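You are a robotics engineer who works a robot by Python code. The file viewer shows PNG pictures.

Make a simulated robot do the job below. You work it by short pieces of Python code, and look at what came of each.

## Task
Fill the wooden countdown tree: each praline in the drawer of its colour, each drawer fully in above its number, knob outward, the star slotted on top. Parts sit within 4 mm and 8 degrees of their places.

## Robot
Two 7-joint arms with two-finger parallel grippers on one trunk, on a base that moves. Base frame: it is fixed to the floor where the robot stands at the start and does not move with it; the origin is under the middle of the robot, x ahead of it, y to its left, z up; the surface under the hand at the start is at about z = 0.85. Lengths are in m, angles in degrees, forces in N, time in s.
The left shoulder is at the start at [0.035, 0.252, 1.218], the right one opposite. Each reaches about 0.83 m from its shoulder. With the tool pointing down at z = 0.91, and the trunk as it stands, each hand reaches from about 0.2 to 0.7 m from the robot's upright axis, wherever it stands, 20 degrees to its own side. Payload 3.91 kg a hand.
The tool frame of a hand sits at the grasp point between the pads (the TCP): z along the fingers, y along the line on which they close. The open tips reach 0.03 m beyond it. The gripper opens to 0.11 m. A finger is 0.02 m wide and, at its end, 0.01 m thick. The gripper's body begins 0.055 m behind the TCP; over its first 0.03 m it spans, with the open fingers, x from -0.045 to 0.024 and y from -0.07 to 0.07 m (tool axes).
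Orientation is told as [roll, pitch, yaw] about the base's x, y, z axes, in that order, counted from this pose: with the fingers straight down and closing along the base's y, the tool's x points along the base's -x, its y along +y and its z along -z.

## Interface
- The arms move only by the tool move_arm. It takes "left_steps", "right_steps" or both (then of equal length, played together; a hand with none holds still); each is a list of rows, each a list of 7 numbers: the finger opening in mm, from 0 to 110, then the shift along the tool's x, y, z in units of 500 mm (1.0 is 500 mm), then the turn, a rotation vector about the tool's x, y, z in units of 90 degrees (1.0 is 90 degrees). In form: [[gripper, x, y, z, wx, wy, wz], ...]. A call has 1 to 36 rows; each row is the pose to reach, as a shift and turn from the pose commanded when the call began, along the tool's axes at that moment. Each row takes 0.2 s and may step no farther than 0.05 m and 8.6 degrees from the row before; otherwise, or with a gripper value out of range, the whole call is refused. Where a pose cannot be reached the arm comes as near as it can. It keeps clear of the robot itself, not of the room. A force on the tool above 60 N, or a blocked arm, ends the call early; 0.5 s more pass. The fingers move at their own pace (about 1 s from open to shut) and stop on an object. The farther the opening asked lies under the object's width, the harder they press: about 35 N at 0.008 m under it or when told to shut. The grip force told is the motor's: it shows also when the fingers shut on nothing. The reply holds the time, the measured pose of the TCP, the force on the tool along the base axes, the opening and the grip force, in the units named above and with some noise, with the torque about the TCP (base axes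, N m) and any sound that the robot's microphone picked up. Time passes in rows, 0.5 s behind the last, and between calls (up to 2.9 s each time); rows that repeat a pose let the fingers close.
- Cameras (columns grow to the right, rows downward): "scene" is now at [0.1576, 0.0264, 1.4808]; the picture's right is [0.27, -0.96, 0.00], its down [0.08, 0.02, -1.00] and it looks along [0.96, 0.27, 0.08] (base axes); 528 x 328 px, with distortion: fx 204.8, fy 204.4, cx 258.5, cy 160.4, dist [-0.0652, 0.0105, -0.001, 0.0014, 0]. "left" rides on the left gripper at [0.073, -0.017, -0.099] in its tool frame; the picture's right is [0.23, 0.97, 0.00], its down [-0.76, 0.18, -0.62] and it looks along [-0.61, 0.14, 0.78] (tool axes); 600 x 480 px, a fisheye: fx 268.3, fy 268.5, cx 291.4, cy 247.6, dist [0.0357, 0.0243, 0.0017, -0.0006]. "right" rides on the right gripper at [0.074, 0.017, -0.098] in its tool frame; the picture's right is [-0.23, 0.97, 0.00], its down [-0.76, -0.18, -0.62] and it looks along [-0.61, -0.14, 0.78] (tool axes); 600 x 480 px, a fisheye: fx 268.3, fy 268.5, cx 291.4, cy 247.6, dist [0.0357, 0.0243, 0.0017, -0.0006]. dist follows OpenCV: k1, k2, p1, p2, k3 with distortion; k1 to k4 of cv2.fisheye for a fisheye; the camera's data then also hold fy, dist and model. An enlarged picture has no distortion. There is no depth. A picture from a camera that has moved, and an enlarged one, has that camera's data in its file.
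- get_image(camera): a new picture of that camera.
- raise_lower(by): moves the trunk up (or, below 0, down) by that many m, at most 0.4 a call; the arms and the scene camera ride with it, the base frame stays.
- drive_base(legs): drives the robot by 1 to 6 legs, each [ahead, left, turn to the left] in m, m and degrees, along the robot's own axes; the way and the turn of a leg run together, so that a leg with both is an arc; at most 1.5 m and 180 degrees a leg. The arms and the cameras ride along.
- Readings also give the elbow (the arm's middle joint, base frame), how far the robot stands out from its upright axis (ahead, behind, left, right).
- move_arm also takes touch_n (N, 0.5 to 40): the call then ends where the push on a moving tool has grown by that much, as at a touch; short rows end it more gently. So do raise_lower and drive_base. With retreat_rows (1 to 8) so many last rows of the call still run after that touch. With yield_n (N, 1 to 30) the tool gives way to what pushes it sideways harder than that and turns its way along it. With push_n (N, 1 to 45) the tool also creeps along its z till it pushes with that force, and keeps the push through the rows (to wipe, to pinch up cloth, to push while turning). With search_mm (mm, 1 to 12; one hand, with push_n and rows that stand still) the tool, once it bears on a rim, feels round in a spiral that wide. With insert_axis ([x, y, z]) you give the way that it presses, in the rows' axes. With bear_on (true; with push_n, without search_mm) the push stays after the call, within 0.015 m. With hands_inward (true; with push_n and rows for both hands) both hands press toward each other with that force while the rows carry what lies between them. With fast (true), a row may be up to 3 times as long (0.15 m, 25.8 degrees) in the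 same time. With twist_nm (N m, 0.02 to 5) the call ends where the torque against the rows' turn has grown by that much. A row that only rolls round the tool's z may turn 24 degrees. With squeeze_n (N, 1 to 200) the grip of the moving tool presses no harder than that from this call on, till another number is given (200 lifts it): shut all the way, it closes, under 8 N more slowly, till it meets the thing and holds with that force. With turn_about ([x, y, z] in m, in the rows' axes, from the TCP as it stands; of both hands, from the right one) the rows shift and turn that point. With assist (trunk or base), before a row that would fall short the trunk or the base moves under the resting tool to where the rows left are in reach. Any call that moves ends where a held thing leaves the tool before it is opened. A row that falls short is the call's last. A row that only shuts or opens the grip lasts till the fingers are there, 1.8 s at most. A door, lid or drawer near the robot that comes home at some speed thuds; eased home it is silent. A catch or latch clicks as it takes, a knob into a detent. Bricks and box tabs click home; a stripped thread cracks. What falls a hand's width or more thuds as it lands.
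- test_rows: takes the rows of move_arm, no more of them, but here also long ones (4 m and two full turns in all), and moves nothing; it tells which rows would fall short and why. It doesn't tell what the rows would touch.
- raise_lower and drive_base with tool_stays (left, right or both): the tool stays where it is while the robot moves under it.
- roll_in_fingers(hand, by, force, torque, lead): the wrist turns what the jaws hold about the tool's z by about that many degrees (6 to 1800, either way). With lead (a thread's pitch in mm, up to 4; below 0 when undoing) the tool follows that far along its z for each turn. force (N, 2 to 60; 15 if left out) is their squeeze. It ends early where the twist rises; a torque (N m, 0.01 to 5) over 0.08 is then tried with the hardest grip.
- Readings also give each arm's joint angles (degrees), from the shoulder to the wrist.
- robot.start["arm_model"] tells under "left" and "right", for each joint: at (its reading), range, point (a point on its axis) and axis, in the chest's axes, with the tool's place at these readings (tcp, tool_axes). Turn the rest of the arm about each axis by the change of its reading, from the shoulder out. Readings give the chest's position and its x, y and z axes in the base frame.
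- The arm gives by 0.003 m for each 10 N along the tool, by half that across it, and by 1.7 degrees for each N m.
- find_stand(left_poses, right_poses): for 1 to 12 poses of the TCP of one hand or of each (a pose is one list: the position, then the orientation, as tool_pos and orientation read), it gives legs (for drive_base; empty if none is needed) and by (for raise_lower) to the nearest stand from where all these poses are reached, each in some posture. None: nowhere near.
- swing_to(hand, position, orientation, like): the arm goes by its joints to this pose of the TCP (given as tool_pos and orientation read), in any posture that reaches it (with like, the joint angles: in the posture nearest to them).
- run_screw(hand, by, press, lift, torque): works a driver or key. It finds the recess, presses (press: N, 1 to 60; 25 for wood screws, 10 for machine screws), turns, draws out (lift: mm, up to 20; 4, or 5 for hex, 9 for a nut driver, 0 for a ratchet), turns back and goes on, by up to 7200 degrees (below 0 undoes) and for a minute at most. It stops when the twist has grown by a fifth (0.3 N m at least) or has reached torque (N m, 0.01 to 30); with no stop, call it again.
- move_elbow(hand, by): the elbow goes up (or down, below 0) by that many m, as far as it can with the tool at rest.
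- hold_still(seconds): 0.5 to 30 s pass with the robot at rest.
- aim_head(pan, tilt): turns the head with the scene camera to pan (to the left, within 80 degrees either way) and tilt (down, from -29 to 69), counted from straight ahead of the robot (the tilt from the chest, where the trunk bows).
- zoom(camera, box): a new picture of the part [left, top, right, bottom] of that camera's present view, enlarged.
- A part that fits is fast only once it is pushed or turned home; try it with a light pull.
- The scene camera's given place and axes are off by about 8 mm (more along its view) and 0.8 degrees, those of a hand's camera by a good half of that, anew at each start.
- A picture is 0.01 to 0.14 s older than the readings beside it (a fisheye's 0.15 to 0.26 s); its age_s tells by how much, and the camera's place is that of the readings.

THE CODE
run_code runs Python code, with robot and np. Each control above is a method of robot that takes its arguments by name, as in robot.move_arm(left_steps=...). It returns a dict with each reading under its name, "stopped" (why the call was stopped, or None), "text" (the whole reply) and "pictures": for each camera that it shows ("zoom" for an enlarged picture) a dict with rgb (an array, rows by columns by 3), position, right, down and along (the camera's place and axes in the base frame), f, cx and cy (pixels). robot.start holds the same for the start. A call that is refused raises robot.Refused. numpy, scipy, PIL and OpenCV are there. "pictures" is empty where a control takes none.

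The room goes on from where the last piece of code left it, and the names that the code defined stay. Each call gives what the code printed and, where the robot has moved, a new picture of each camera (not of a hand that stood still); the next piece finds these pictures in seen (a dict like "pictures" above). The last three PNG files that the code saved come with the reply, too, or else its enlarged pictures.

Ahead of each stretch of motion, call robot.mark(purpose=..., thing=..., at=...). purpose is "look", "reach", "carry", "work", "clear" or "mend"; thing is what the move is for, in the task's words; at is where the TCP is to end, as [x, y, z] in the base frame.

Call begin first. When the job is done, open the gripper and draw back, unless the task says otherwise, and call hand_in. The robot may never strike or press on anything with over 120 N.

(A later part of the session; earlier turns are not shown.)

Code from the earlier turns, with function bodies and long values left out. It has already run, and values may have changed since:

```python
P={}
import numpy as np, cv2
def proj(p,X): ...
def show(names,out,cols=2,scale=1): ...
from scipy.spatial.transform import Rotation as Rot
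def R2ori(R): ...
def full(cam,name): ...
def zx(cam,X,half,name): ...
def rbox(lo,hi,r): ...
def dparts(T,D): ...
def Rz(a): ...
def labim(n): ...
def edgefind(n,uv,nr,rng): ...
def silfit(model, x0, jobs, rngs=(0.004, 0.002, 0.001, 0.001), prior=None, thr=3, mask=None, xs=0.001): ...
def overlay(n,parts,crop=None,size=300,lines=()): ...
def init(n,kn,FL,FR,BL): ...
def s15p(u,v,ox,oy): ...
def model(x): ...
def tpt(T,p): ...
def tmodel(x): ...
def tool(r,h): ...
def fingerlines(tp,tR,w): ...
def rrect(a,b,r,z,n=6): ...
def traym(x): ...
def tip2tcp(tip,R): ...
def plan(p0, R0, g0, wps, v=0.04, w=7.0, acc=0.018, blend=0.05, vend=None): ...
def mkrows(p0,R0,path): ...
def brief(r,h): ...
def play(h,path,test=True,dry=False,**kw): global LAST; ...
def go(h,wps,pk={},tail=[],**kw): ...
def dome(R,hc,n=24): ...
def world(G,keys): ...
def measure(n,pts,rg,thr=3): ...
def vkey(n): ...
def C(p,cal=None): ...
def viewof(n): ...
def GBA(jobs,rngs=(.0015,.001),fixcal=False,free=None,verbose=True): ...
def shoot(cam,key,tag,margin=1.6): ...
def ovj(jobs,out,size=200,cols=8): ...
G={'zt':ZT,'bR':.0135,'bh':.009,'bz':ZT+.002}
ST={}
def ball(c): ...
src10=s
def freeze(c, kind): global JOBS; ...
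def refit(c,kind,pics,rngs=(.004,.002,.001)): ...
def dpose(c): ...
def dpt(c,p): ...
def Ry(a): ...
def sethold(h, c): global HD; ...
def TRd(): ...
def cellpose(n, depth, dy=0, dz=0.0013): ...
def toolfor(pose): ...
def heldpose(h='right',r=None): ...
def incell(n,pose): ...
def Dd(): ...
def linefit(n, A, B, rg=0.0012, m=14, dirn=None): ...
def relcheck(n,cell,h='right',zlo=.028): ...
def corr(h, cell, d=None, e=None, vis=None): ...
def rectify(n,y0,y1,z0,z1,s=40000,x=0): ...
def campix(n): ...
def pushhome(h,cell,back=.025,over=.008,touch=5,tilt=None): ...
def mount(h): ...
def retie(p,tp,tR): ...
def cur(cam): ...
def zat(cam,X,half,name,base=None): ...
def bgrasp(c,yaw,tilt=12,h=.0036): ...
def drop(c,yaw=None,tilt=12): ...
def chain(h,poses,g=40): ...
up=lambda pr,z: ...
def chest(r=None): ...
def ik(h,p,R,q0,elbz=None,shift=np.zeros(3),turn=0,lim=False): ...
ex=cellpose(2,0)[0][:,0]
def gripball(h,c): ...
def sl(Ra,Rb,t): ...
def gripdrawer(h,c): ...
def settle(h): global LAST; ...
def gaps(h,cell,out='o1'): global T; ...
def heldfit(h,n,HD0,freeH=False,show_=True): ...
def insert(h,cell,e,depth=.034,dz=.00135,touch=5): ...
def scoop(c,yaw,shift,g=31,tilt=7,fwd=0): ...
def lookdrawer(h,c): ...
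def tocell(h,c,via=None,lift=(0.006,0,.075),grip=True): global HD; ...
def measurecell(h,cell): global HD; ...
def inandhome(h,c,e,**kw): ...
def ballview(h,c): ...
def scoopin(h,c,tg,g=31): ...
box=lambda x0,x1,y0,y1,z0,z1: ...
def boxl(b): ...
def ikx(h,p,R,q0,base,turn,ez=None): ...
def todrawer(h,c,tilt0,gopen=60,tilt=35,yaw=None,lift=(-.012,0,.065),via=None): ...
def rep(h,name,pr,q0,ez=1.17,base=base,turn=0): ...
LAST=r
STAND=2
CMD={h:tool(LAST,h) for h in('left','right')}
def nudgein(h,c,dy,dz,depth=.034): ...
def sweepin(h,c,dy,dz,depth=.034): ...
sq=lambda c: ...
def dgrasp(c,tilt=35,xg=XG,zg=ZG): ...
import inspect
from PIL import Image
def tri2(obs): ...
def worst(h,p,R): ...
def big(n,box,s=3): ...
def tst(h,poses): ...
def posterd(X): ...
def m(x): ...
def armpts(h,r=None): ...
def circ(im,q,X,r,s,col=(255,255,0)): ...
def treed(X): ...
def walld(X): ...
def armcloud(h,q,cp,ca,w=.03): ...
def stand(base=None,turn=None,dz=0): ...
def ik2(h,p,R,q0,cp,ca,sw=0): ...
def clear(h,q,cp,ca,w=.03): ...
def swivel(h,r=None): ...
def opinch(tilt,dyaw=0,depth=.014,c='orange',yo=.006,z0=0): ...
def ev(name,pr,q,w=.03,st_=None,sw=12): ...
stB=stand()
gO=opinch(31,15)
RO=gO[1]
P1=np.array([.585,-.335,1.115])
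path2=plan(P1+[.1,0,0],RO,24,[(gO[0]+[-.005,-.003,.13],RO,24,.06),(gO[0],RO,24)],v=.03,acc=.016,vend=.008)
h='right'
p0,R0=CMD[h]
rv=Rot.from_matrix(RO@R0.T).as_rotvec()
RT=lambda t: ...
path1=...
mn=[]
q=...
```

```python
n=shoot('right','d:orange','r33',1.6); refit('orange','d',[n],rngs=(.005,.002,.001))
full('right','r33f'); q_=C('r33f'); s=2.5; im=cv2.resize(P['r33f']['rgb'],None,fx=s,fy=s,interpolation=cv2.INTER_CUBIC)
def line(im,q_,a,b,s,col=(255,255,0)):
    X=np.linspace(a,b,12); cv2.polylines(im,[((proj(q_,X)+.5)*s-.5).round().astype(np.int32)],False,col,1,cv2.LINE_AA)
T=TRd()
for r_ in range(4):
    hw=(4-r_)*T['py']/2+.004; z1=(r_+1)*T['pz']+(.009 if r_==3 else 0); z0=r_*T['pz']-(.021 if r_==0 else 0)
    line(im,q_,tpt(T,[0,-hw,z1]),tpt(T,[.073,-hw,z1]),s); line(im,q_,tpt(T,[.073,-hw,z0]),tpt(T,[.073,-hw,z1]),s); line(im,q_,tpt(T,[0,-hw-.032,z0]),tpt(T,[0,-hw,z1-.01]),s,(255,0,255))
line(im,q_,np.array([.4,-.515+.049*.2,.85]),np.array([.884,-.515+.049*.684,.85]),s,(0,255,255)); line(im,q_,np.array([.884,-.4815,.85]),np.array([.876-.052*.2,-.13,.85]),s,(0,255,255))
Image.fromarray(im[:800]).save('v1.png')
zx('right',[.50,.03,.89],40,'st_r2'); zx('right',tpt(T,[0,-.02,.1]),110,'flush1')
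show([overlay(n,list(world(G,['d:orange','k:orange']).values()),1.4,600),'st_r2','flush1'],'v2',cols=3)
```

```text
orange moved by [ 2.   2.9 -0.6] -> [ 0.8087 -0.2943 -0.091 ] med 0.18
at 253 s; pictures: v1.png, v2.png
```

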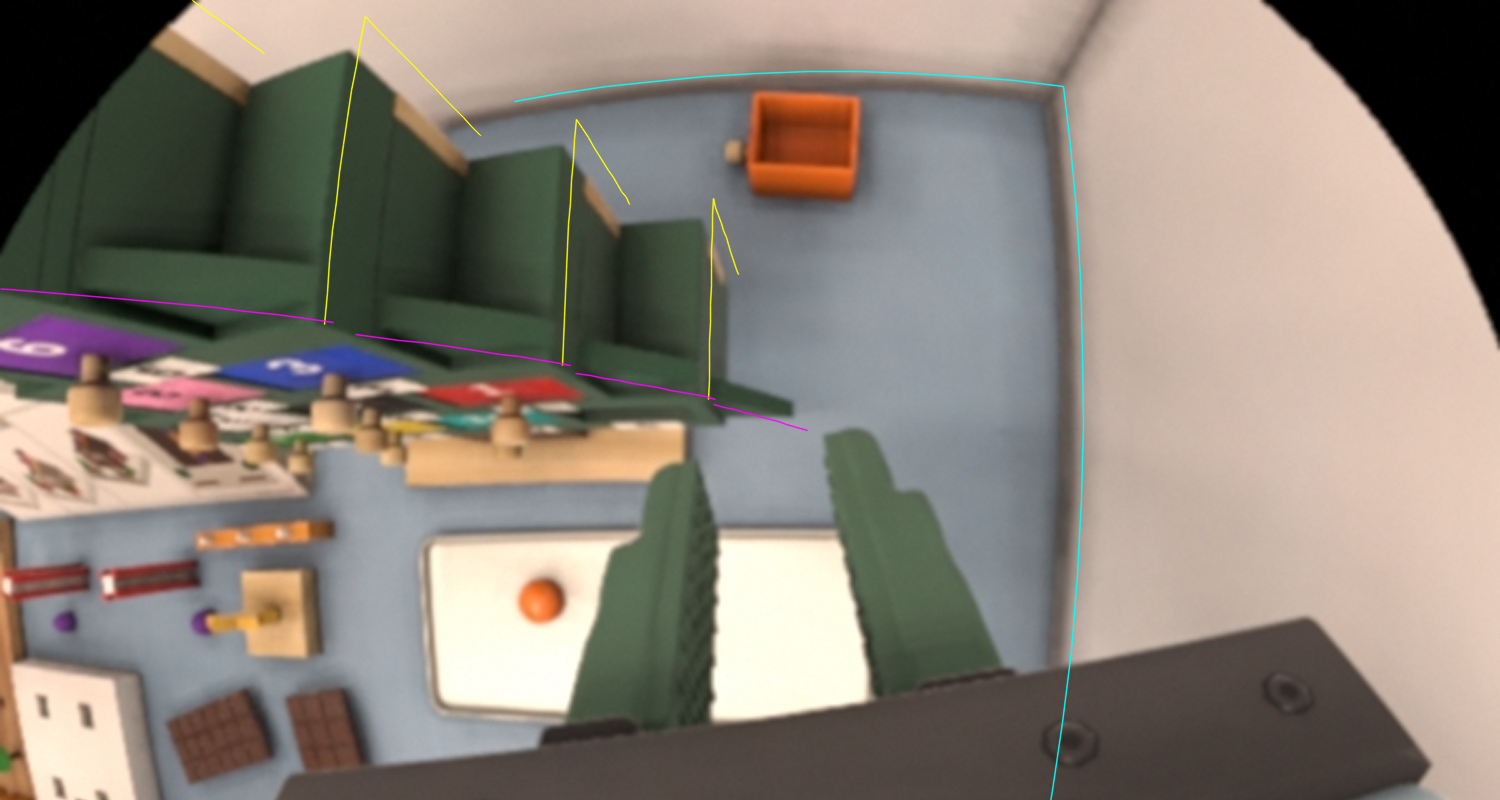

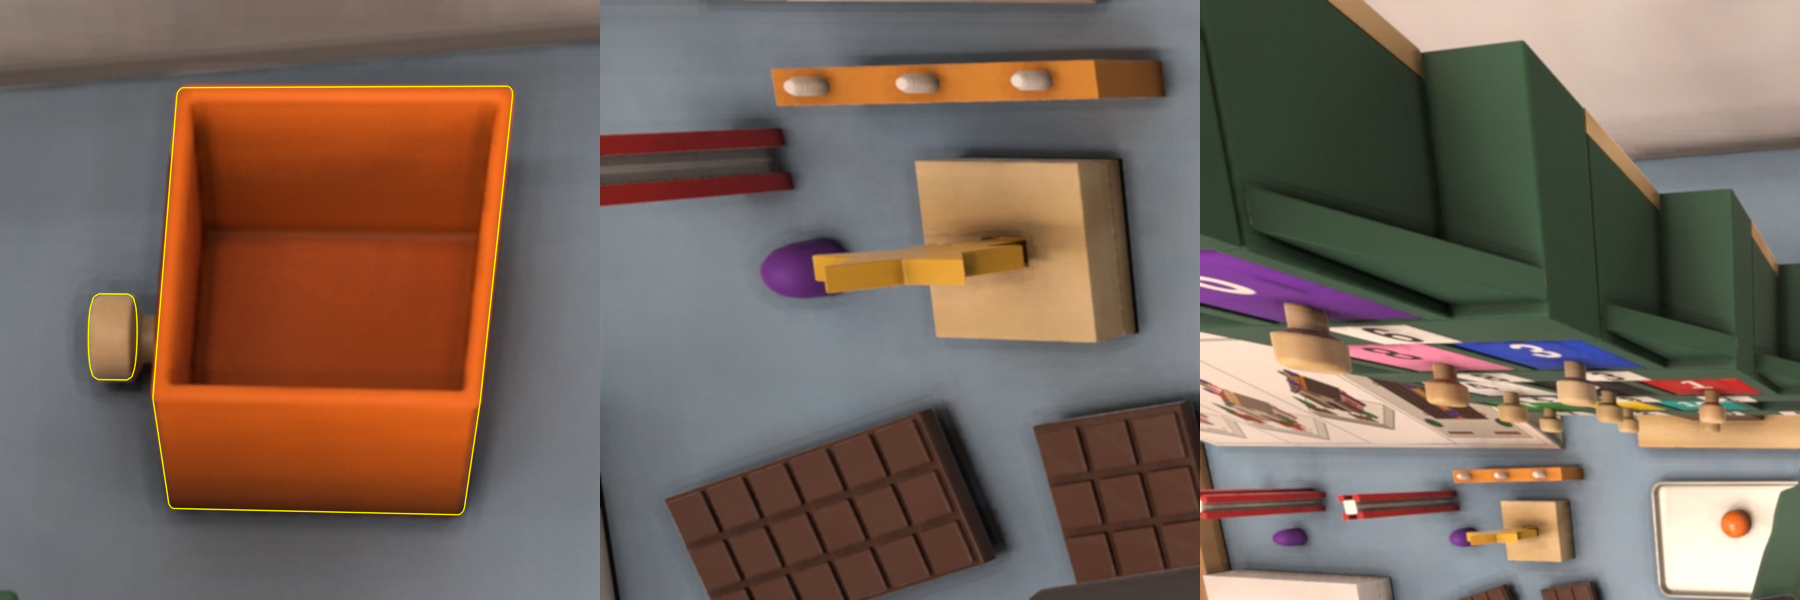

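```python
gO=opinch(31,15)
robot.mark(purpose="reach", thing="orange drawer", at=list(gO[0]))
r=robot.drive_base(legs=[[.10,0,0]]); LAST=r; brief(r,'right'); print(r['robot x, y, heading'],r['left_tool_pos'],r['left_elbow'])
for k_ in('left','right'): CMD[k_]=tool(LAST,k_)
n=shoot('right','d:orange','r34',1.6); refit('orange','d',[n],rngs=(.005,.002,.001))
show([overlay(n,list(world(G,['d:orange','k:orange']).values()),1.4,500)],'o1',cols=1)
```

```text
right t 254.4 pos [0.6854, -0.3357, 1.1114] ori [-0.2, 30.9, -165.5] F [-0.2, 0.7, -0.1] T [-0.03, -0.01, 0.01] w 0.0242 gf 0.0 
  q [128.2, 74.3, -107.9, 89.3, -83.8, 62.3, -0.5] elb [0.2845, -0.4075, 1.2534] out [0.577, 0.28, 0.442, 0.627] stopped None
[0.1383, 0.1565, -0.2] [0.5007, 0.2532, 1.3157] [0.4153, 0.5364, 1.4114]
orange moved by [ 2.7 -1.1 -0. ] -> [ 0.8114 -0.2954 -0.091 ] med 0.09
at 254 s; pictures: scene, right, left, o1.png
```

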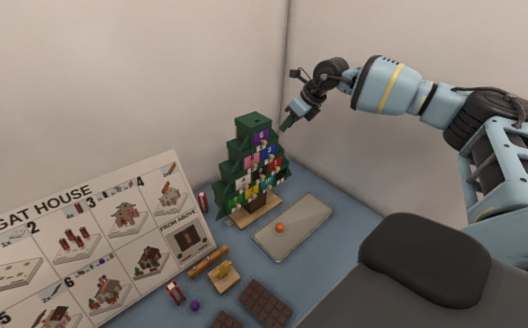

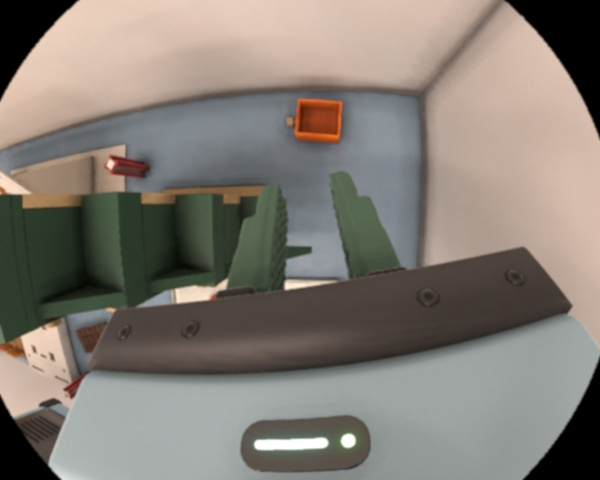

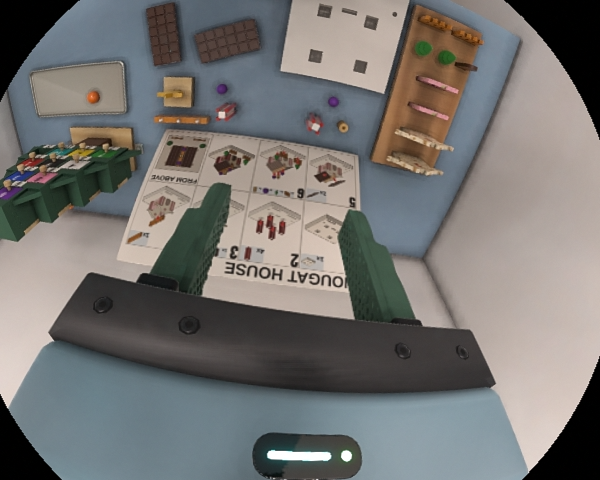

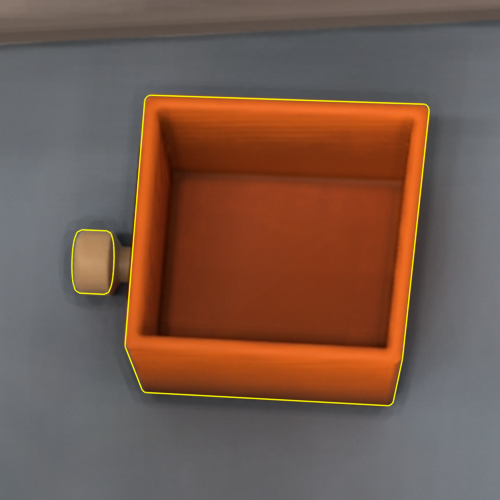

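```python
zx('left',[.50,.03,.89],45,'st_l2'); zx('scene',[.50,.03,.89],30,'st_s2'); zx('scene',[.655,-.178,1.187],28,'top_s2')
def fingerspan(pr,w,c='orange'):
    p,R=pr; Rd,td=dpose(c); out=[]
    for s in(-1,1):
        X=np.array([[x,s*(w/2+y),z] for x in(-.01,.01) for z in np.linspace(-.02,.03,51) for y in(0,.01 if z>.008 else .015)])@R.T+p
        L=(X-td)@Rd; L=L[L[:,2]<G['DH']]; out.append(((L.min(0)*1000).round(1),(L.max(0)*1000).round(1)))
    return out
for yo in (.003,.006,.009): print(yo,fingerspan(opinch(31,15,yo=yo),.024))
gO=opinch(31,15,yo=.008); RO=gO[1]
p0,R0=CMD[h]; hov=gO[0]+[0,0,.04]
path2=plan(p0,R0,24,[(gO[0]+[-.008,-.003,.135],RO,24,.06),(hov,RO,24)],v=.03,acc=.014,vend=.003)
q=np.array(LAST['right_joint angles']); mn=[]
for p,R,g in path2+[(gO[0],RO,24)]:
    q,er=ik2(h,p,R,q,*stand(),3); a,b=clear(h,q,*stand(),.025); mn.append((min(a.values()),min(b.values()),int(q[3])))
print(mn); assert min(min(m[:2]) for m in mn)>18
robot.mark(purpose="reach", thing="orange drawer", at=list(gO[0]))
r=play(h,path2); print('swivel',swivel(h),clear(h,np.array(LAST['right_joint angles']),*stand()))
```

```text
0.003 [(array([ 32.7, -23.2,  16.5]), array([49.7,  8.2, 35.4])), (array([ 65.5, -13.1,  16.5]), array([87.4, 17. , 35.4]))]
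0.006 [(array([ 32.7, -20.2,  16.5]), array([49.7, 11.2, 35.4])), (array([ 65.5, -10.1,  16.5]), array([87.4, 20. , 35.4]))]
0.009 [(array([ 32.7, -17.2,  16.5]), array([49.7, 14.2, 35.4])), (array([65.5, -7.1, 16.5]), array([87.4, 23. , 35.4]))]
[(41, 40, 87), (46, 43, 82), (51, 44, 75), (45, 45, 67), (44, 47, 60), (41, 43, 53), (33, 36, 49), (24, 34, 46), (24, 33, 44), (23, 33, 43), (21, 33, 37)]
right t 256.8 pos [0.804, -0.3557, 0.94] ori [0.0, 31.2, -165.8] F [0.1, 1.0, -0.4] T [0.0, 0.01, 0.01] w 0.0242 gf 0.0 
  q [98.3, 47.9, -101.1, 43.3, -67.1, 45.6, -26.8] elb [0.4137, -0.3215, 1.1796] out [0.694, 0.28, 0.442, 0.596] stopped None
   ["right joints allow a turn about the tool's z of: [210.0, -140.0]"]
   err mm [ 0.5 -0.3  2.5] deg [ 0.05 -0.19  0.17]
swivel 14.16338691125485 ({'fore': 43, 'wrist': 49, 'elb': 165, 'hand': 23, 'cam': 126}, {'fore': 57, 'wrist': 59, 'elb': 117, 'hand': 45, 'cam': 33})
at 257 s; pictures: scene, right, 952_zoom.png, 954_zoom.png, 956_zoom.png
```

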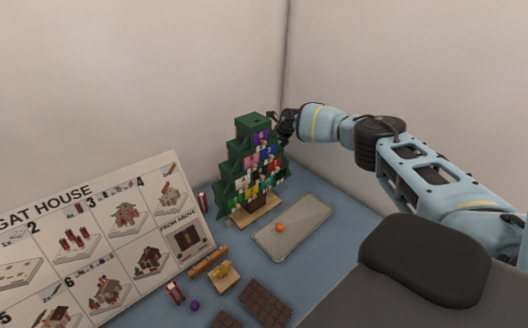

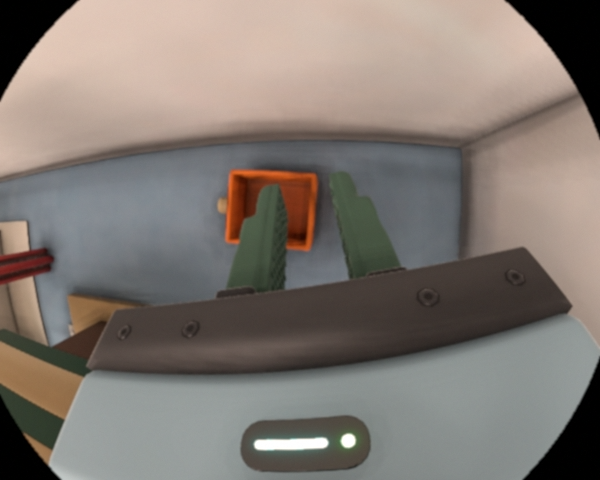

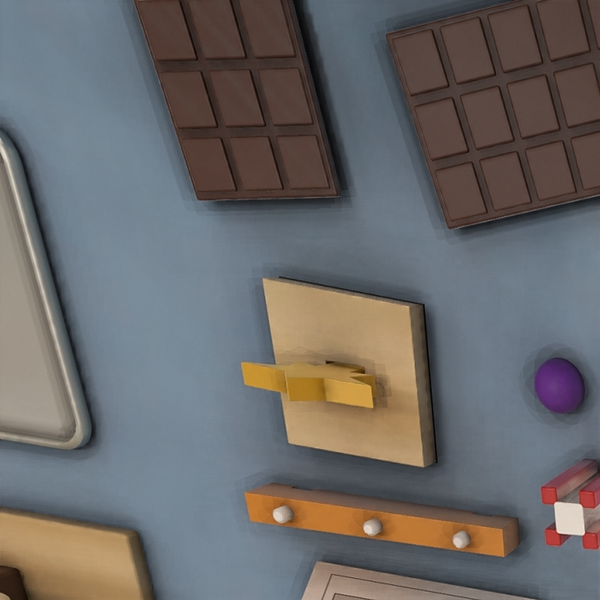

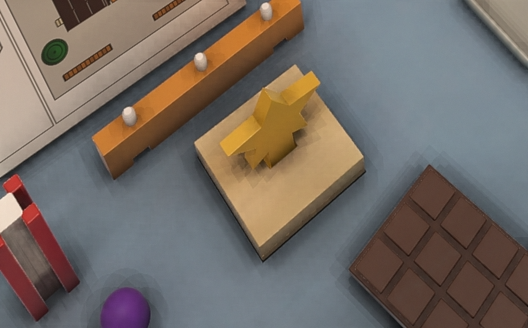

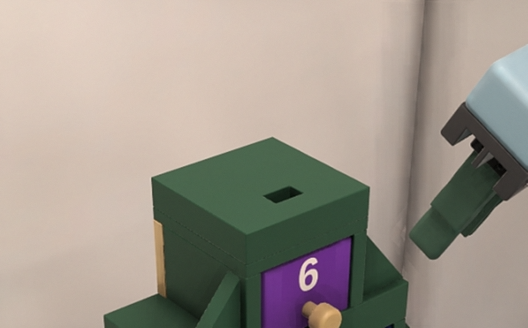

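```python
n=shoot('right','d:orange','r35',1.5); refit('orange','d',[n],rngs=(.003,.0015,.001))
gO=opinch(31,15,yo=.0095); print(gO[0],fingerspan(gO,.024))
tp,tR=tool(LAST,h)
show([overlay(n,list(world(G,['d:orange','k:orange']).values()),1.1,700,lines=fingerlines(tp,tR,.024))],'o1',cols=1)
```

```text
orange moved by [-0.8 -0.2 -0. ] -> [ 0.8107 -0.2955 -0.091 ] med 0.2
[ 0.8042 -0.3556  0.8975] [(array([ 32.7, -16.7,  16.5]), array([49.7, 14.7, 35.4])), (array([65.5, -6.6, 16.5]), array([87.4, 23.5, 35.4]))]
at 257 s; pictures: o1.png
```

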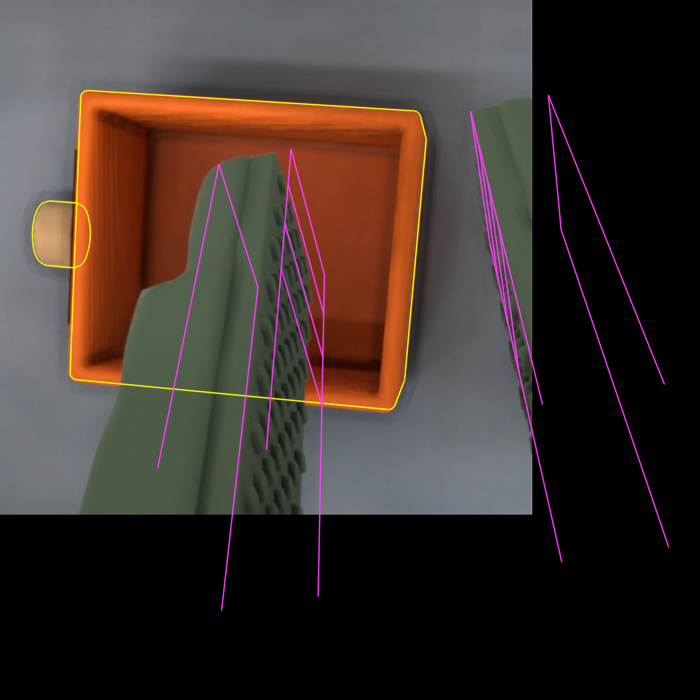

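```python
off=tool(LAST,h)[0]-CMD[h][0]
r=go(h,[(gO[0]-off*.6,gO[1],24)],pk=dict(v=.012,acc=.008,vend=.003),touch_n=4)
assert not r['stopped']
print(fingerspan(tool(LAST,h),.024))
p0,R0=CMD[h]; r=play(h,[(p0,R0,0)],squeeze_n=20)
print(clear(h,np.array(LAST['right_joint angles']),*stand()))
```

```text
right t 258.9 pos [0.804, -0.3566, 0.8992] ori [0.0, 31.2, -165.8] F [-0.2, -0.1, -0.5] T [0.0, 0.03, -0.02] w 0.0242 gf 0.1 
  q [92.6, 44.2, -98.3, 36.1, -64.1, 43.7, -32.5] elb [0.423, -0.3038, 1.1519] out [0.695, 0.28, 0.442, 0.595] stopped None
   ["right joints allow a turn about the tool's z of: [210.0, -140.0]"]
   err mm [ 0.1 -1.2  3.3] deg [ 0.05 -0.19  0.17]
[(array([ 33.6, -14.7,  18.3]), array([50.5, 14.5, 35.5])), (array([66.4, -5.8, 18.3]), array([83.3, 23.4, 35.5]))]
right t 260.4 pos [0.804, -0.3563, 0.8993] ori [0.0, 31.2, -165.8] F [1.0, -0.2, 0.5] T [0.0, 0.01, -0.02] w 0.0019 gf 20.9 
  q [92.6, 44.2, -98.3, 36.2, -64.2, 43.7, -32.5] elb [0.423, -0.3038, 1.1519] out [0.695, 0.28, 0.442, 0.595] stopped None
   ["right joints allow a turn about the tool's z of: [210.0, -140.0]"]
   err mm [ 0.1 -0.9  3.4] deg [ 0.05 -0.19  0.17]
({'fore': 27, 'wrist': 37, 'elb': 148, 'hand': 21, 'cam': 115}, {'fore': 61, 'wrist': 59, 'elb': 133, 'hand': 43, 'cam': 32})
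at 260 s; pictures: scene, right
```

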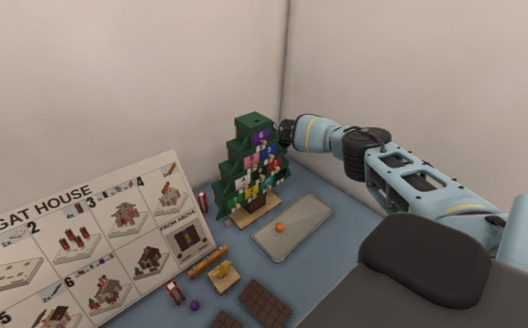

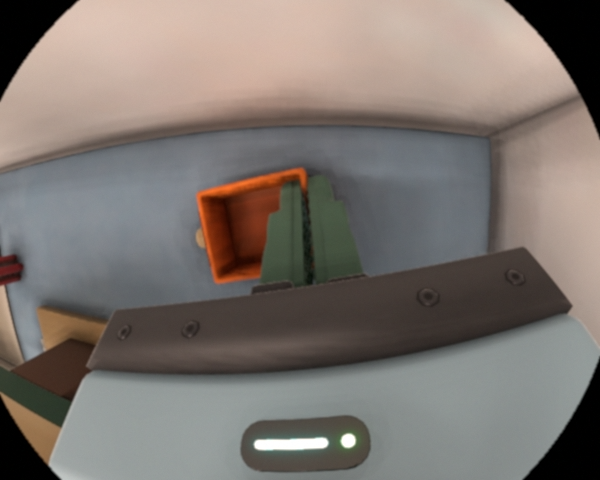

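```python
tp,tR=tool(LAST,h); ya=R2ori(tR)[2]+90
piv=dpt('orange',[G['DL']-.0015,0.002,0]); G['daorange']=ya/1000; t_=piv-Rz(ya)@[G['DL']-.0015,.002,0]; G['dxorange'],G['dyorange']=t_[0],t_[1]
n=shoot('right','d:orange','r36',1.5); R_,t_=dpose('orange'); D=Dd()
def m(x):
    b,k=dparts((R_@Rz(x[2]*1000),t_+R_@[x[0],x[1],0]),D); return {'b':b,'k':k}
def msk(n,k,u,X):
    l=(X-t_)@R_
    return (l[:,0]<-.012) if k=='k' else ((l[:,0]<.035)|((l[:,1]>.02)&(l[:,0]<.055)))
x,e_=silfit(m,np.zeros(3),[(n,'b'),(n,'k')],rngs=(.006,.003,.001,.001),mask=msk); print(x*1000,e_)
tn=t_+R_@[x[0],x[1],0]; G['dxorange'],G['dyorange']=tn[0],tn[1]; G['daorange']+=x[2]
Rd,td=dpose('orange'); HD=(tR.T@Rd,tR.T@(td-tp)); print('tip in drawer',Rd.T@(tp+.03*tR[:,2]-td)*1000,G['daorange'])
show([overlay(n,list(world(G,['d:orange','k:orange']).values()),1.3,600,lines=fingerlines(tp,tR,.003))],'o1',cols=1)
Dl=np.concatenate(dparts(HD,D))
def chk(path,st_,sw=10,q=None):
    q=np.array(LAST['right_joint angles']) if q is None else q
    for p,R,g in path:
        q,er=ik2(h,p,R,q,*st_,sw); a,b=clear(h,q,*st_,.003); X=Dl@R.T+p
        print(p.round(3),q.round(0),round(er,1),'tree',min(a.items(),key=lambda t:t[1]),'wall',min(b.items(),key=lambda t:t[1]),'drawer',int(treed(X).min()*1000),int(walld(X).min()*1000))
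    return q
p0,R0=CMD[h]; P2=np.array([.685,-.35,1.17])
path3=plan(p0,R0,0,[(p0+[-.012,-.004,.17],R0,0,.08),(P2,R0,0)],v=.035,acc=.012,vend=.01)
q=chk(path3,stand())
for f in (.03,.06,.1): chk([(P2-[f,0,0],R0,0)],stand((.138-f,.157),-.2),q=q)
```

```text
[ 0.2899 -2.5642  0.473 ] 0.1670776600696942
tip in drawer [58.4979 11.0173 23.5881] -0.07532701378064476
[ 0.803 -0.356  0.905] [ 92.  45. -93.  38. -70.  45. -30.] 0.0 tree ('hand', 21) wall ('cam', 33) drawer 75 45
[ 0.802 -0.356  0.925] [ 94.  47. -95.  42. -71.  46. -27.] 0.0 tree ('hand', 22) wall ('cam', 34) drawer 66 47
[ 0.8   -0.357  0.957] [ 98.  50. -97.  46. -72.  48. -24.] 0.0 tree ('hand', 24) wall ('cam', 37) drawer 61 49
[ 0.797 -0.358  0.989] [103.  52. -99.  50. -73.  50. -21.] 0.0 tree ('hand', 33) wall ('cam', 39) drawer 59 51
[ 0.792 -0.358  1.022] [ 108.   54. -102.   53.  -73.   53.  -19.] 0.0 tree ('hand', 51) wall ('cam', 44) drawer 54 56
[ 0.782 -0.358  1.053] [ 114.   56. -105.   58.  -73.   55.  -16.] 0.0 tree ('hand', 51) wall ('fore', 46) drawer 44 67
[ 0.767 -0.357  1.082] [ 120.   59. -110.   64.  -73.   56.  -14.] 0.0 tree ('hand', 66) wall ('fore', 44) drawer 39 82
[ 0.747 -0.355  1.108] [ 128.   62. -115.   70.  -73.   58.  -11.] 0.0 tree ('hand', 74) wall ('fore', 43) drawer 28 101
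[ 0.724 -0.353  1.132] [ 137.   65. -121.   76.  -73.   59.   -8.] 0.0 tree ('hand', 75) wall ('fore', 41) drawer 25 124
[ 0.705 -0.352  1.151] [ 145.   67. -128.   80.  -73.   60.   -6.] 0.0 tree ('hand', 80) wall ('fore', 41) drawer 37 135
[ 0.692 -0.351  1.163] [ 152.   68. -133.   83.  -72.   61.   -6.] 0.0 tree ('hand', 86) wall ('fore', 41) drawer 36 137
[ 0.685 -0.35   1.17 ] [ 155.   68. -136.   85.  -71.   61.   -5.] 0.0 tree ('hand', 89) wall ('fore', 41) drawer 35 138
[ 0.655 -0.35   1.17 ] [ 155.   68. -136.   84.  -71.   61.   -5.] 0.0 tree ('hand', 86) wall ('fore', 43) drawer 31 139
[ 0.625 -0.35   1.17 ] [ 155.   68. -136.   84.  -71.   61.   -5.] 0.0 tree ('hand', 84) wall ('fore', 44) drawer 32 140
[ 0.585 -0.35   1.17 ] [ 155.   68. -136.   84.  -71.   61.   -5.] 0.0 tree ('hand', 88) wall ('fore', 46) drawer 47 142
at 260 s; pictures: o1.png
```

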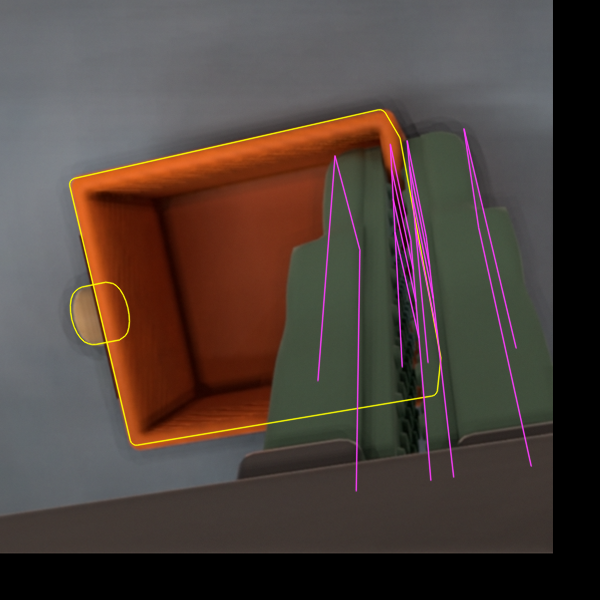

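```python
P2=np.array([.69,-.353,1.175])
path3=plan(p0,R0,0,[(p0+[-.014,-.004,.21],R0,0,.08),(P2,R0,0)],v=.035,acc=.012,vend=.01)
print(min(treed(Dl@R.T+p).min() for p,R,g in path3))
robot.mark(purpose="carry", thing="orange drawer", at=[.542,-.298,.897])
r=play(h,path3); assert not r['stopped'] and r['right_grip_width']>.001
print(clear(h,np.array(LAST['right_joint angles']),*stand(),.003))
tp,tR=tool(LAST,h); Rh,th=heldpose(h); zx(h,Rh@[.025,0,.02]+th,80,'hf')
show([overlay('hf',dparts((Rh,th),D),1.3,500)],'o1',cols=1)
```

```text
0.03972434403673084
right t 263.2 pos [0.6897, -0.3536, 1.1762] ori [0.0, 31.2, -165.8] F [-0.6, -0.6, -0.4] T [-0.03, 0.0, -0.03] w 0.0019 gf 21.6 
  q [132.8, 71.8, -105.0, 82.6, -81.1, 70.3, -4.0] elb [0.2929, -0.4011, 1.2724] out [0.58, 0.28, 0.442, 0.622] stopped None
   ["right joints allow a turn about the tool's z of: [170.0, -160.0]"]
   err mm [-0.3 -0.6  1.2] deg [ 0.05 -0.19  0.17]
({'fore': 192, 'wrist': 140, 'elb': 327, 'hand': 94, 'cam': 174}, {'fore': 37, 'wrist': 67, 'elb': 43, 'hand': 65, 'cam': 99})
at 263 s; pictures: scene, right, o1.png
```

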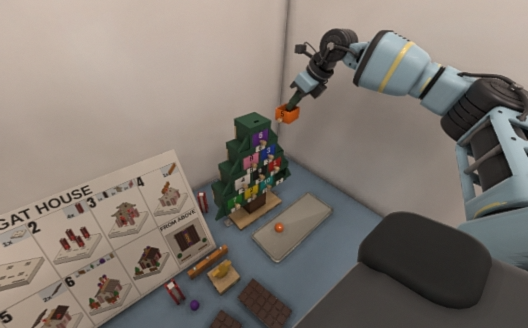

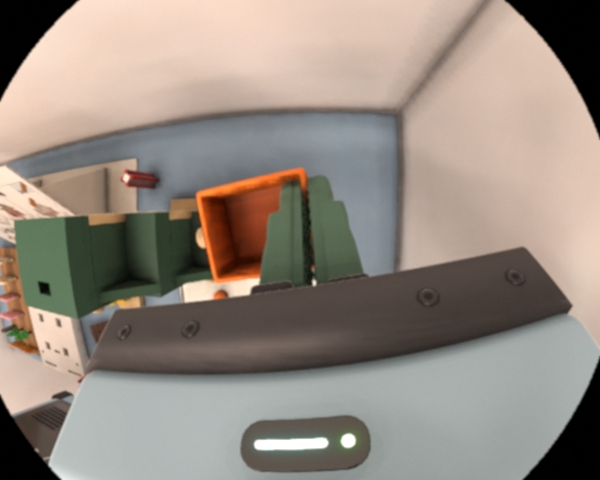

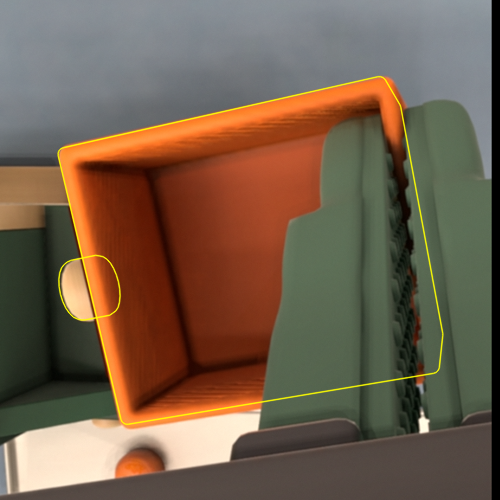

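```python
zx('right',[.655,-.178,1.187],55,'top_r1'); zx('scene',[.655,-.178,1.187],27,'top_s3')
robot.mark(purpose="carry", thing="orange drawer", at=[.542,-.298,.897])
r=robot.drive_base(legs=[[-.095,0,0]]); LAST=r; brief(r,'right'); print(r['robot x, y, heading'])
for k_ in('left','right'): CMD[k_]=tool(LAST,k_)
zx('right',[.655,-.178,1.187],55,'top_r2'); zx('scene',[.655,-.178,1.187],27,'top_s4')
show(['top_r1','top_r2','top_s3','top_s4'],'o1',cols=2)
sp=(Rz(-30),np.array([.498,-.262,G['bz']])); tl_,Rl_=toolfor(sp); print(tl_,R2ori(Rl_))
p0,R0=CMD[h]
path4=plan(p0,R0,0,[(np.array([.548,-.305,1.10]),Rot.from_rotvec(Rot.from_matrix(Rl_@R0.T).as_rotvec()*.5).as_matrix()@R0,0,.06),(tl_+[0,0,.07],Rl_,0,.05),(tl_+[0,0,.007],Rl_,0)],v=.035,acc=.012,vend=.003)
q=chk(path4,stand())
```

```text
right t 264.7 pos [0.593, -0.3529, 1.177] ori [0.0, 31.2, -165.6] F [-0.2, -0.4, -0.7] T [-0.05, 0.01, 0.0] w 0.0019 gf 21.7 
  q [132.8, 71.7, -105.0, 82.5, -81.0, 70.3, -4.0] elb [0.199, -0.4017, 1.2748] out [0.579, 0.28, 0.442, 0.622] stopped None
[0.0435, 0.1592, 0.0]
[ 0.5463 -0.2951  0.9031] [  -0.      31.2   -120.473]
[ 0.589 -0.349  1.171] [ 153.   68. -135.   83.  -70.   61.   -8.] 0.0 tree ('hand', 85) wall ('fore', 44) drawer 45 143
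[ 0.581 -0.34   1.156] [ 153.   70. -136.   86.  -69.   60.  -12.] 0.0 tree ('hand', 76) wall ('fore', 44) drawer 45 150
[ 0.568 -0.326  1.134] [ 153.   72. -137.   90.  -68.   59.  -18.] 0.0 tree ('hand', 64) wall ('fore', 45) drawer 52 163
[ 0.557 -0.314  1.108] [ 150.   74. -136.   92.  -67.   57.  -25.] 0.0 tree ('hand', 60) wall ('elb', 42) drawer 52 173
[ 0.55  -0.306  1.078] [ 142.   76. -131.   92.  -65.   57.  -33.] 0.0 tree ('hand', 55) wall ('elb', 39) drawer 55 180
[ 0.547 -0.301  1.045] [ 129.   76. -121.   91.  -64.   56.  -42.] 0.0 tree ('hand', 54) wall ('elb', 39) drawer 54 184
[ 0.547 -0.298  1.011] [ 115.   75. -110.   88.  -63.   57.  -50.] 0.0 tree ('hand', 46) wall ('fore', 39) drawer 49 185
[ 0.546 -0.296  0.977] [ 103.   74. -101.   85.  -63.   57.  -57.] 0.0 tree ('hand', 41) wall ('fore', 39) drawer 51 186
[ 0.546 -0.295  0.947] [ 94.  72. -94.  82. -63.  56. -61.] 0.0 tree ('cam', 39) wall ('fore', 39) drawer 56 186
[ 0.546 -0.295  0.925] [ 88.  71. -90.  81. -64.  55. -63.] 0.0 tree ('cam', 39) wall ('fore', 40) drawer 67 186
[ 0.546 -0.295  0.913] [ 85.  71. -88.  79. -64.  54. -64.] 0.0 tree ('cam', 38) wall ('fore', 41) drawer 75 186
[ 0.546 -0.295  0.91 ] [ 85.  70. -88.  79. -64.  54. -64.] 0.0 tree ('cam', 38) wall ('fore', 41) drawer 77 186
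at 265 s; pictures: scene, right, left, o1.png
```

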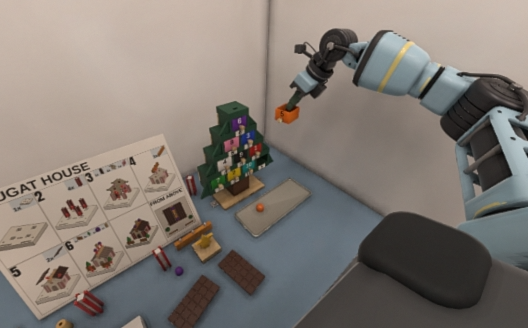

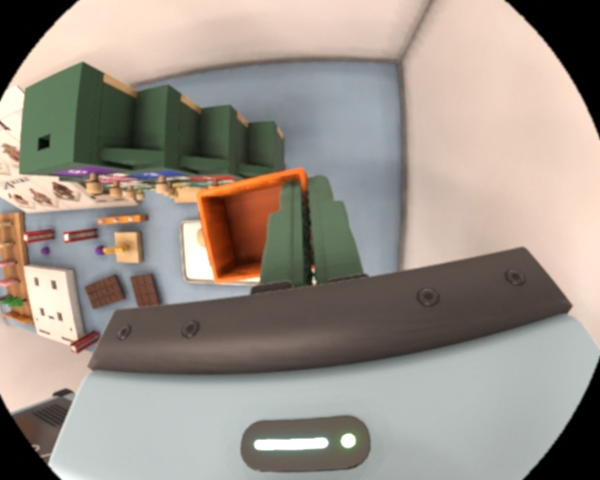

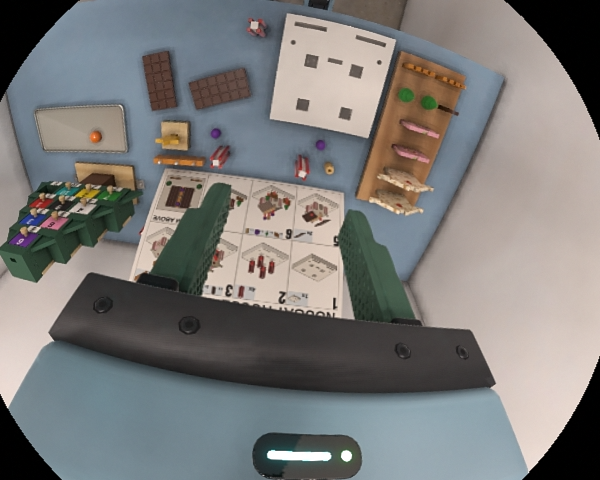

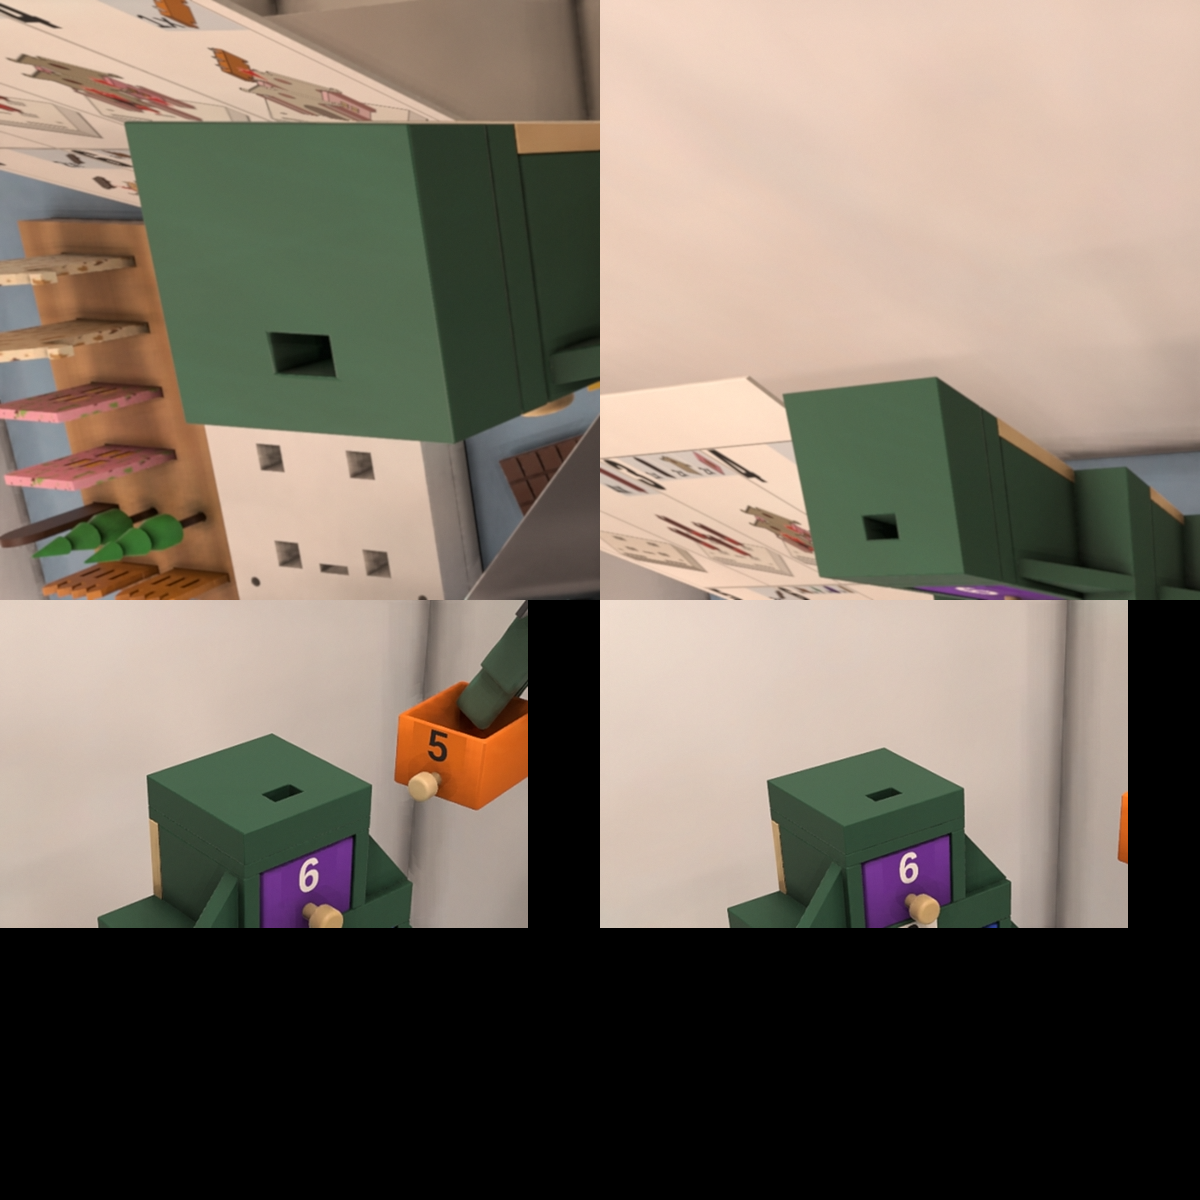

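```python
robot.mark(purpose="carry", thing="orange drawer", at=list(tl_))
r=play(h,path4); assert not r['stopped']
Rh,th=heldpose(h); gap=np.concatenate(dparts((Rh,th),D))[:,2].min()-G['bz']; print('gap',gap,th)
p1,R1=CMD[h]
r=play(h,[(p1-[0,0,z_],R1,0) for z_ in np.linspace(.003,gap+.005,5)],touch_n=2)
Rh,th=heldpose(h); print('drawer origin',th,Rot.from_matrix(Rh).as_euler('xyz',degrees=True))
zx(h,Rh@[.025,0,.02]+th,90,'hf'); n=shoot('scene','b:orange','s37',6)
show([overlay('hf',dparts((Rh,th),D),1.5,500),overlay(n,dparts((Rh,th),D),2,500)],'o1',cols=2)
```

```text
right t 267.5 pos [0.5463, -0.2941, 0.9084] ori [-0.1, 31.4, -120.6] F [0.2, -0.5, -0.3] T [0.01, 0.0, -0.01] w 0.0019 gf 21.5 
  q [99.5, 69.8, -108.5, 79.4, -55.5, 48.9, -67.9] elb [0.2156, -0.3938, 1.1936] out [0.548, 0.28, 0.442, 0.631] stopped None
   ["right joints allow a turn about the tool's z of: [250.0, -110.0]"]
   err mm [ 0.   1.  -1.7] deg [ 0.22 -0.03 -0.08]
gap 0.005285703574039791 [ 0.4981 -0.2607  0.8593]
right t 269.0 pos [0.5491, -0.2945, 0.9031] ori [-0.1, 31.4, -120.6] F [0.6, -0.1, 0.8] T [-0.01, 0.03, 0.02] w 0.0019 gf 21.9 
  q [98.6, 69.2, -108.3, 78.7, -55.0, 48.5, -68.6] elb [0.2184, -0.3979, 1.1938] out [0.549, 0.28, 0.442, 0.631] stopped stopped in row 5 (right hand): the force on the tool changed by as much as was asked; the commanded pose now lies on the row's line, as far along as the tool got
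   ["right joints allow a turn about the tool's z of: [250.0, -100.0]", "stopped in row 5 (right hand): the force on the tool changed by as much as was asked; the commanded pose now lies on the row's line, as far along as the tool got"]
   err mm [2.8 0.6 3.3] deg [ 0.22 -0.03 -0.08]
drawer origin [ 0.5009 -0.2611  0.854 ] [  0.2007   0.0837 -30.0749]
at 269 s; pictures: scene, right, o1.png
```

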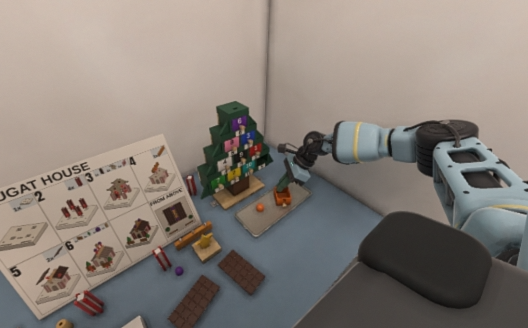

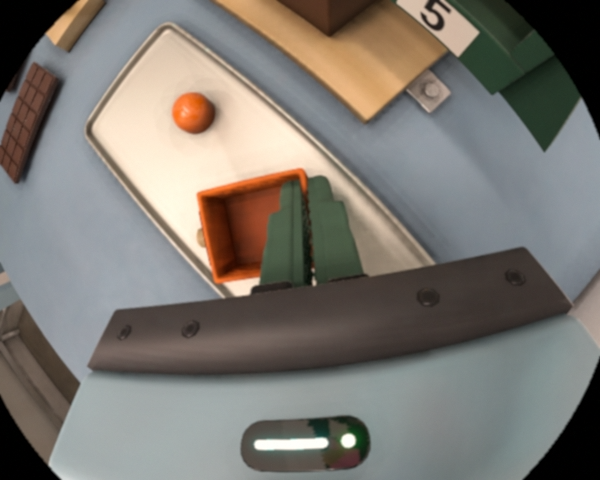

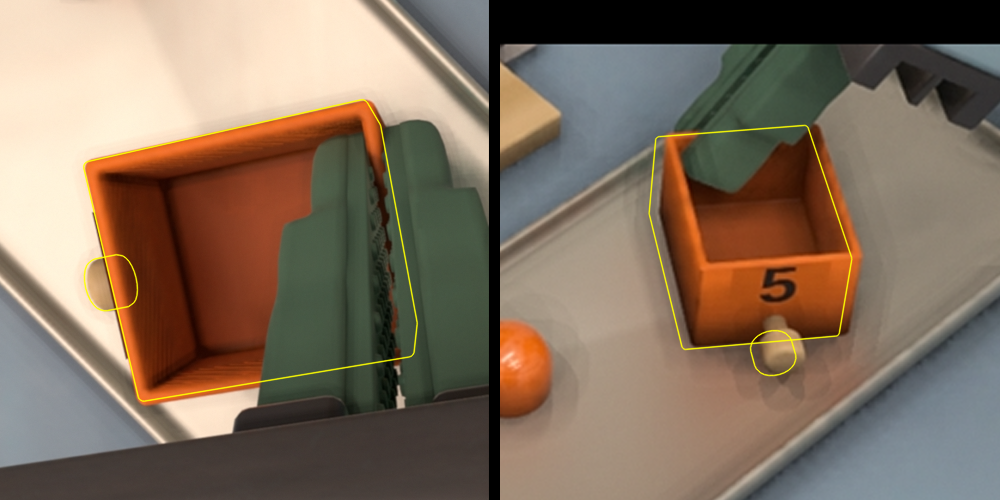

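```python
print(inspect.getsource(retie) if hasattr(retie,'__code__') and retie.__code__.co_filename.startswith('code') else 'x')
print(src10[:3500])
ZT0=G['zt']; G['zt']=G['bz']
G['dxorange'],G['dyorange'],G['daorange']=th[0],th[1],np.degrees(np.arctan2(Rh[1,0],Rh[0,0]))/1000
B0=(G['bxorange'],G['byorange'])
n=shoot('right','b:orange','r37',2); refit('orange','b',[n]); Br=(G['bxorange'],G['byorange'])
G['bxorange'],G['byorange']=B0
n2=shoot('scene','b:orange','s38',2); refit('orange','b',[n2]); G['bxorange'],G['byorange']=B0
n3=shoot('left','b:orange','l38',2); refit('orange','b',[n3]); G['bxorange'],G['byorange']=B0
print(ST,STAND)
```

```text
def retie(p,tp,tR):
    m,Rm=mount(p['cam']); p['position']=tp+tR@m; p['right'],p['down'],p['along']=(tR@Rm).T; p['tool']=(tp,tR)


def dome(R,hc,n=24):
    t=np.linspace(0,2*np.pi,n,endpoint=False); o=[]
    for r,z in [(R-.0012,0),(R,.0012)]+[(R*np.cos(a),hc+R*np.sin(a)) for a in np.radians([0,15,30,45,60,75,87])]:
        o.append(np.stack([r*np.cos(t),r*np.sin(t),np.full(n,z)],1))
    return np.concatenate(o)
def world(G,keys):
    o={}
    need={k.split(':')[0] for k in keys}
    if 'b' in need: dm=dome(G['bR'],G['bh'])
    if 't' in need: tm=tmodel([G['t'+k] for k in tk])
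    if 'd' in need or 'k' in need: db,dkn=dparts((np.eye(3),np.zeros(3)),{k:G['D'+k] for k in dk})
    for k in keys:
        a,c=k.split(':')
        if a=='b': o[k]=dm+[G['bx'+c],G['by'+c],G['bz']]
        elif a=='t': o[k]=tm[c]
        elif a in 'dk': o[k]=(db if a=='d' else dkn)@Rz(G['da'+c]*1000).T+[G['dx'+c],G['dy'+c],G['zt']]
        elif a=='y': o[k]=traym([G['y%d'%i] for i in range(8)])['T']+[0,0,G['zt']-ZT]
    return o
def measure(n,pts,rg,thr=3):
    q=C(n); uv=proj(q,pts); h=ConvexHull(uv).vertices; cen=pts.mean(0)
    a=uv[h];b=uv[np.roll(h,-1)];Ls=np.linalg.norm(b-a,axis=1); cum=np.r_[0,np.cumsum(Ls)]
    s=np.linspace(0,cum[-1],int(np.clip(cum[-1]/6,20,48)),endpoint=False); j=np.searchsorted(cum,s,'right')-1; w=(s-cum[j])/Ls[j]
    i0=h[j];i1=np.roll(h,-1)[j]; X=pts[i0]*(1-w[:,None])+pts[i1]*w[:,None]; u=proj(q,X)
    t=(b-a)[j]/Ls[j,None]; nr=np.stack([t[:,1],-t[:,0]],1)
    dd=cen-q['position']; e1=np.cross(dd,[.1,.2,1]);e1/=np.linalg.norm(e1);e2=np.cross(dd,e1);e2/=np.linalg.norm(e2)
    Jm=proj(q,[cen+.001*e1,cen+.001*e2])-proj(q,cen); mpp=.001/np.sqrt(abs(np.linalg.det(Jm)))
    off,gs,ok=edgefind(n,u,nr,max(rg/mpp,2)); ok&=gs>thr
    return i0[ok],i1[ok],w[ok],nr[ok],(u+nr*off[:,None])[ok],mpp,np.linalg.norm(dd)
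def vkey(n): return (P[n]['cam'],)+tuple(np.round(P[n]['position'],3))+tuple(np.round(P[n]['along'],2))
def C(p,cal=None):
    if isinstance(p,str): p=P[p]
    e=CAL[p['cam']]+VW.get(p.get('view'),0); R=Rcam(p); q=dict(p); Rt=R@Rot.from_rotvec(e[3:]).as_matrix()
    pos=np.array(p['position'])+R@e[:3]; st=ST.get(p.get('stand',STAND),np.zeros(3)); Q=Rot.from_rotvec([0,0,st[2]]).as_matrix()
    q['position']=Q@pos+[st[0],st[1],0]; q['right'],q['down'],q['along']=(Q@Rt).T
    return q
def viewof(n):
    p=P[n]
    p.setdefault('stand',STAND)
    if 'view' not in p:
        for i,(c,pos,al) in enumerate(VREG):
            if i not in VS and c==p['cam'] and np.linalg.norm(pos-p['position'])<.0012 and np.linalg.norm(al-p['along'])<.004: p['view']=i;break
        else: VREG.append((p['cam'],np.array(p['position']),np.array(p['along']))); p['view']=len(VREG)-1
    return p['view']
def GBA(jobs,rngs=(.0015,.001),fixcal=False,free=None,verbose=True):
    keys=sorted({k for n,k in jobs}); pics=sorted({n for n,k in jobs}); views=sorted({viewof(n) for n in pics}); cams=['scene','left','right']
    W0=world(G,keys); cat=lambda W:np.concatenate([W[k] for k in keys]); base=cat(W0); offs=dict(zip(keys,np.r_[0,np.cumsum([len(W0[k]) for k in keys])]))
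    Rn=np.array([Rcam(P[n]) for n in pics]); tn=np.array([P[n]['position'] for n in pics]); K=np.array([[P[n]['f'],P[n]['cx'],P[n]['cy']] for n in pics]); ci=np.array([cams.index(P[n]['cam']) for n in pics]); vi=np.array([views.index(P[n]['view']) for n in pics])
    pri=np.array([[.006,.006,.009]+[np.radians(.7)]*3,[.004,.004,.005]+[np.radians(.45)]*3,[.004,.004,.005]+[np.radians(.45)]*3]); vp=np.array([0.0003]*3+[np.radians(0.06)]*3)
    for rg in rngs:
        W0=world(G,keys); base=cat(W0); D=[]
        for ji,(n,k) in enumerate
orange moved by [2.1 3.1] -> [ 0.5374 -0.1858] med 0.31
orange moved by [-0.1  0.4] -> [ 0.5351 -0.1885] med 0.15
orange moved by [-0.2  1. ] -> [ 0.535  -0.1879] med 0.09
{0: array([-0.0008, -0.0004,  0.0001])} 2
at 269 s; pictures: 994_zoom.png, 996_zoom.png, 998_zoom.png
```

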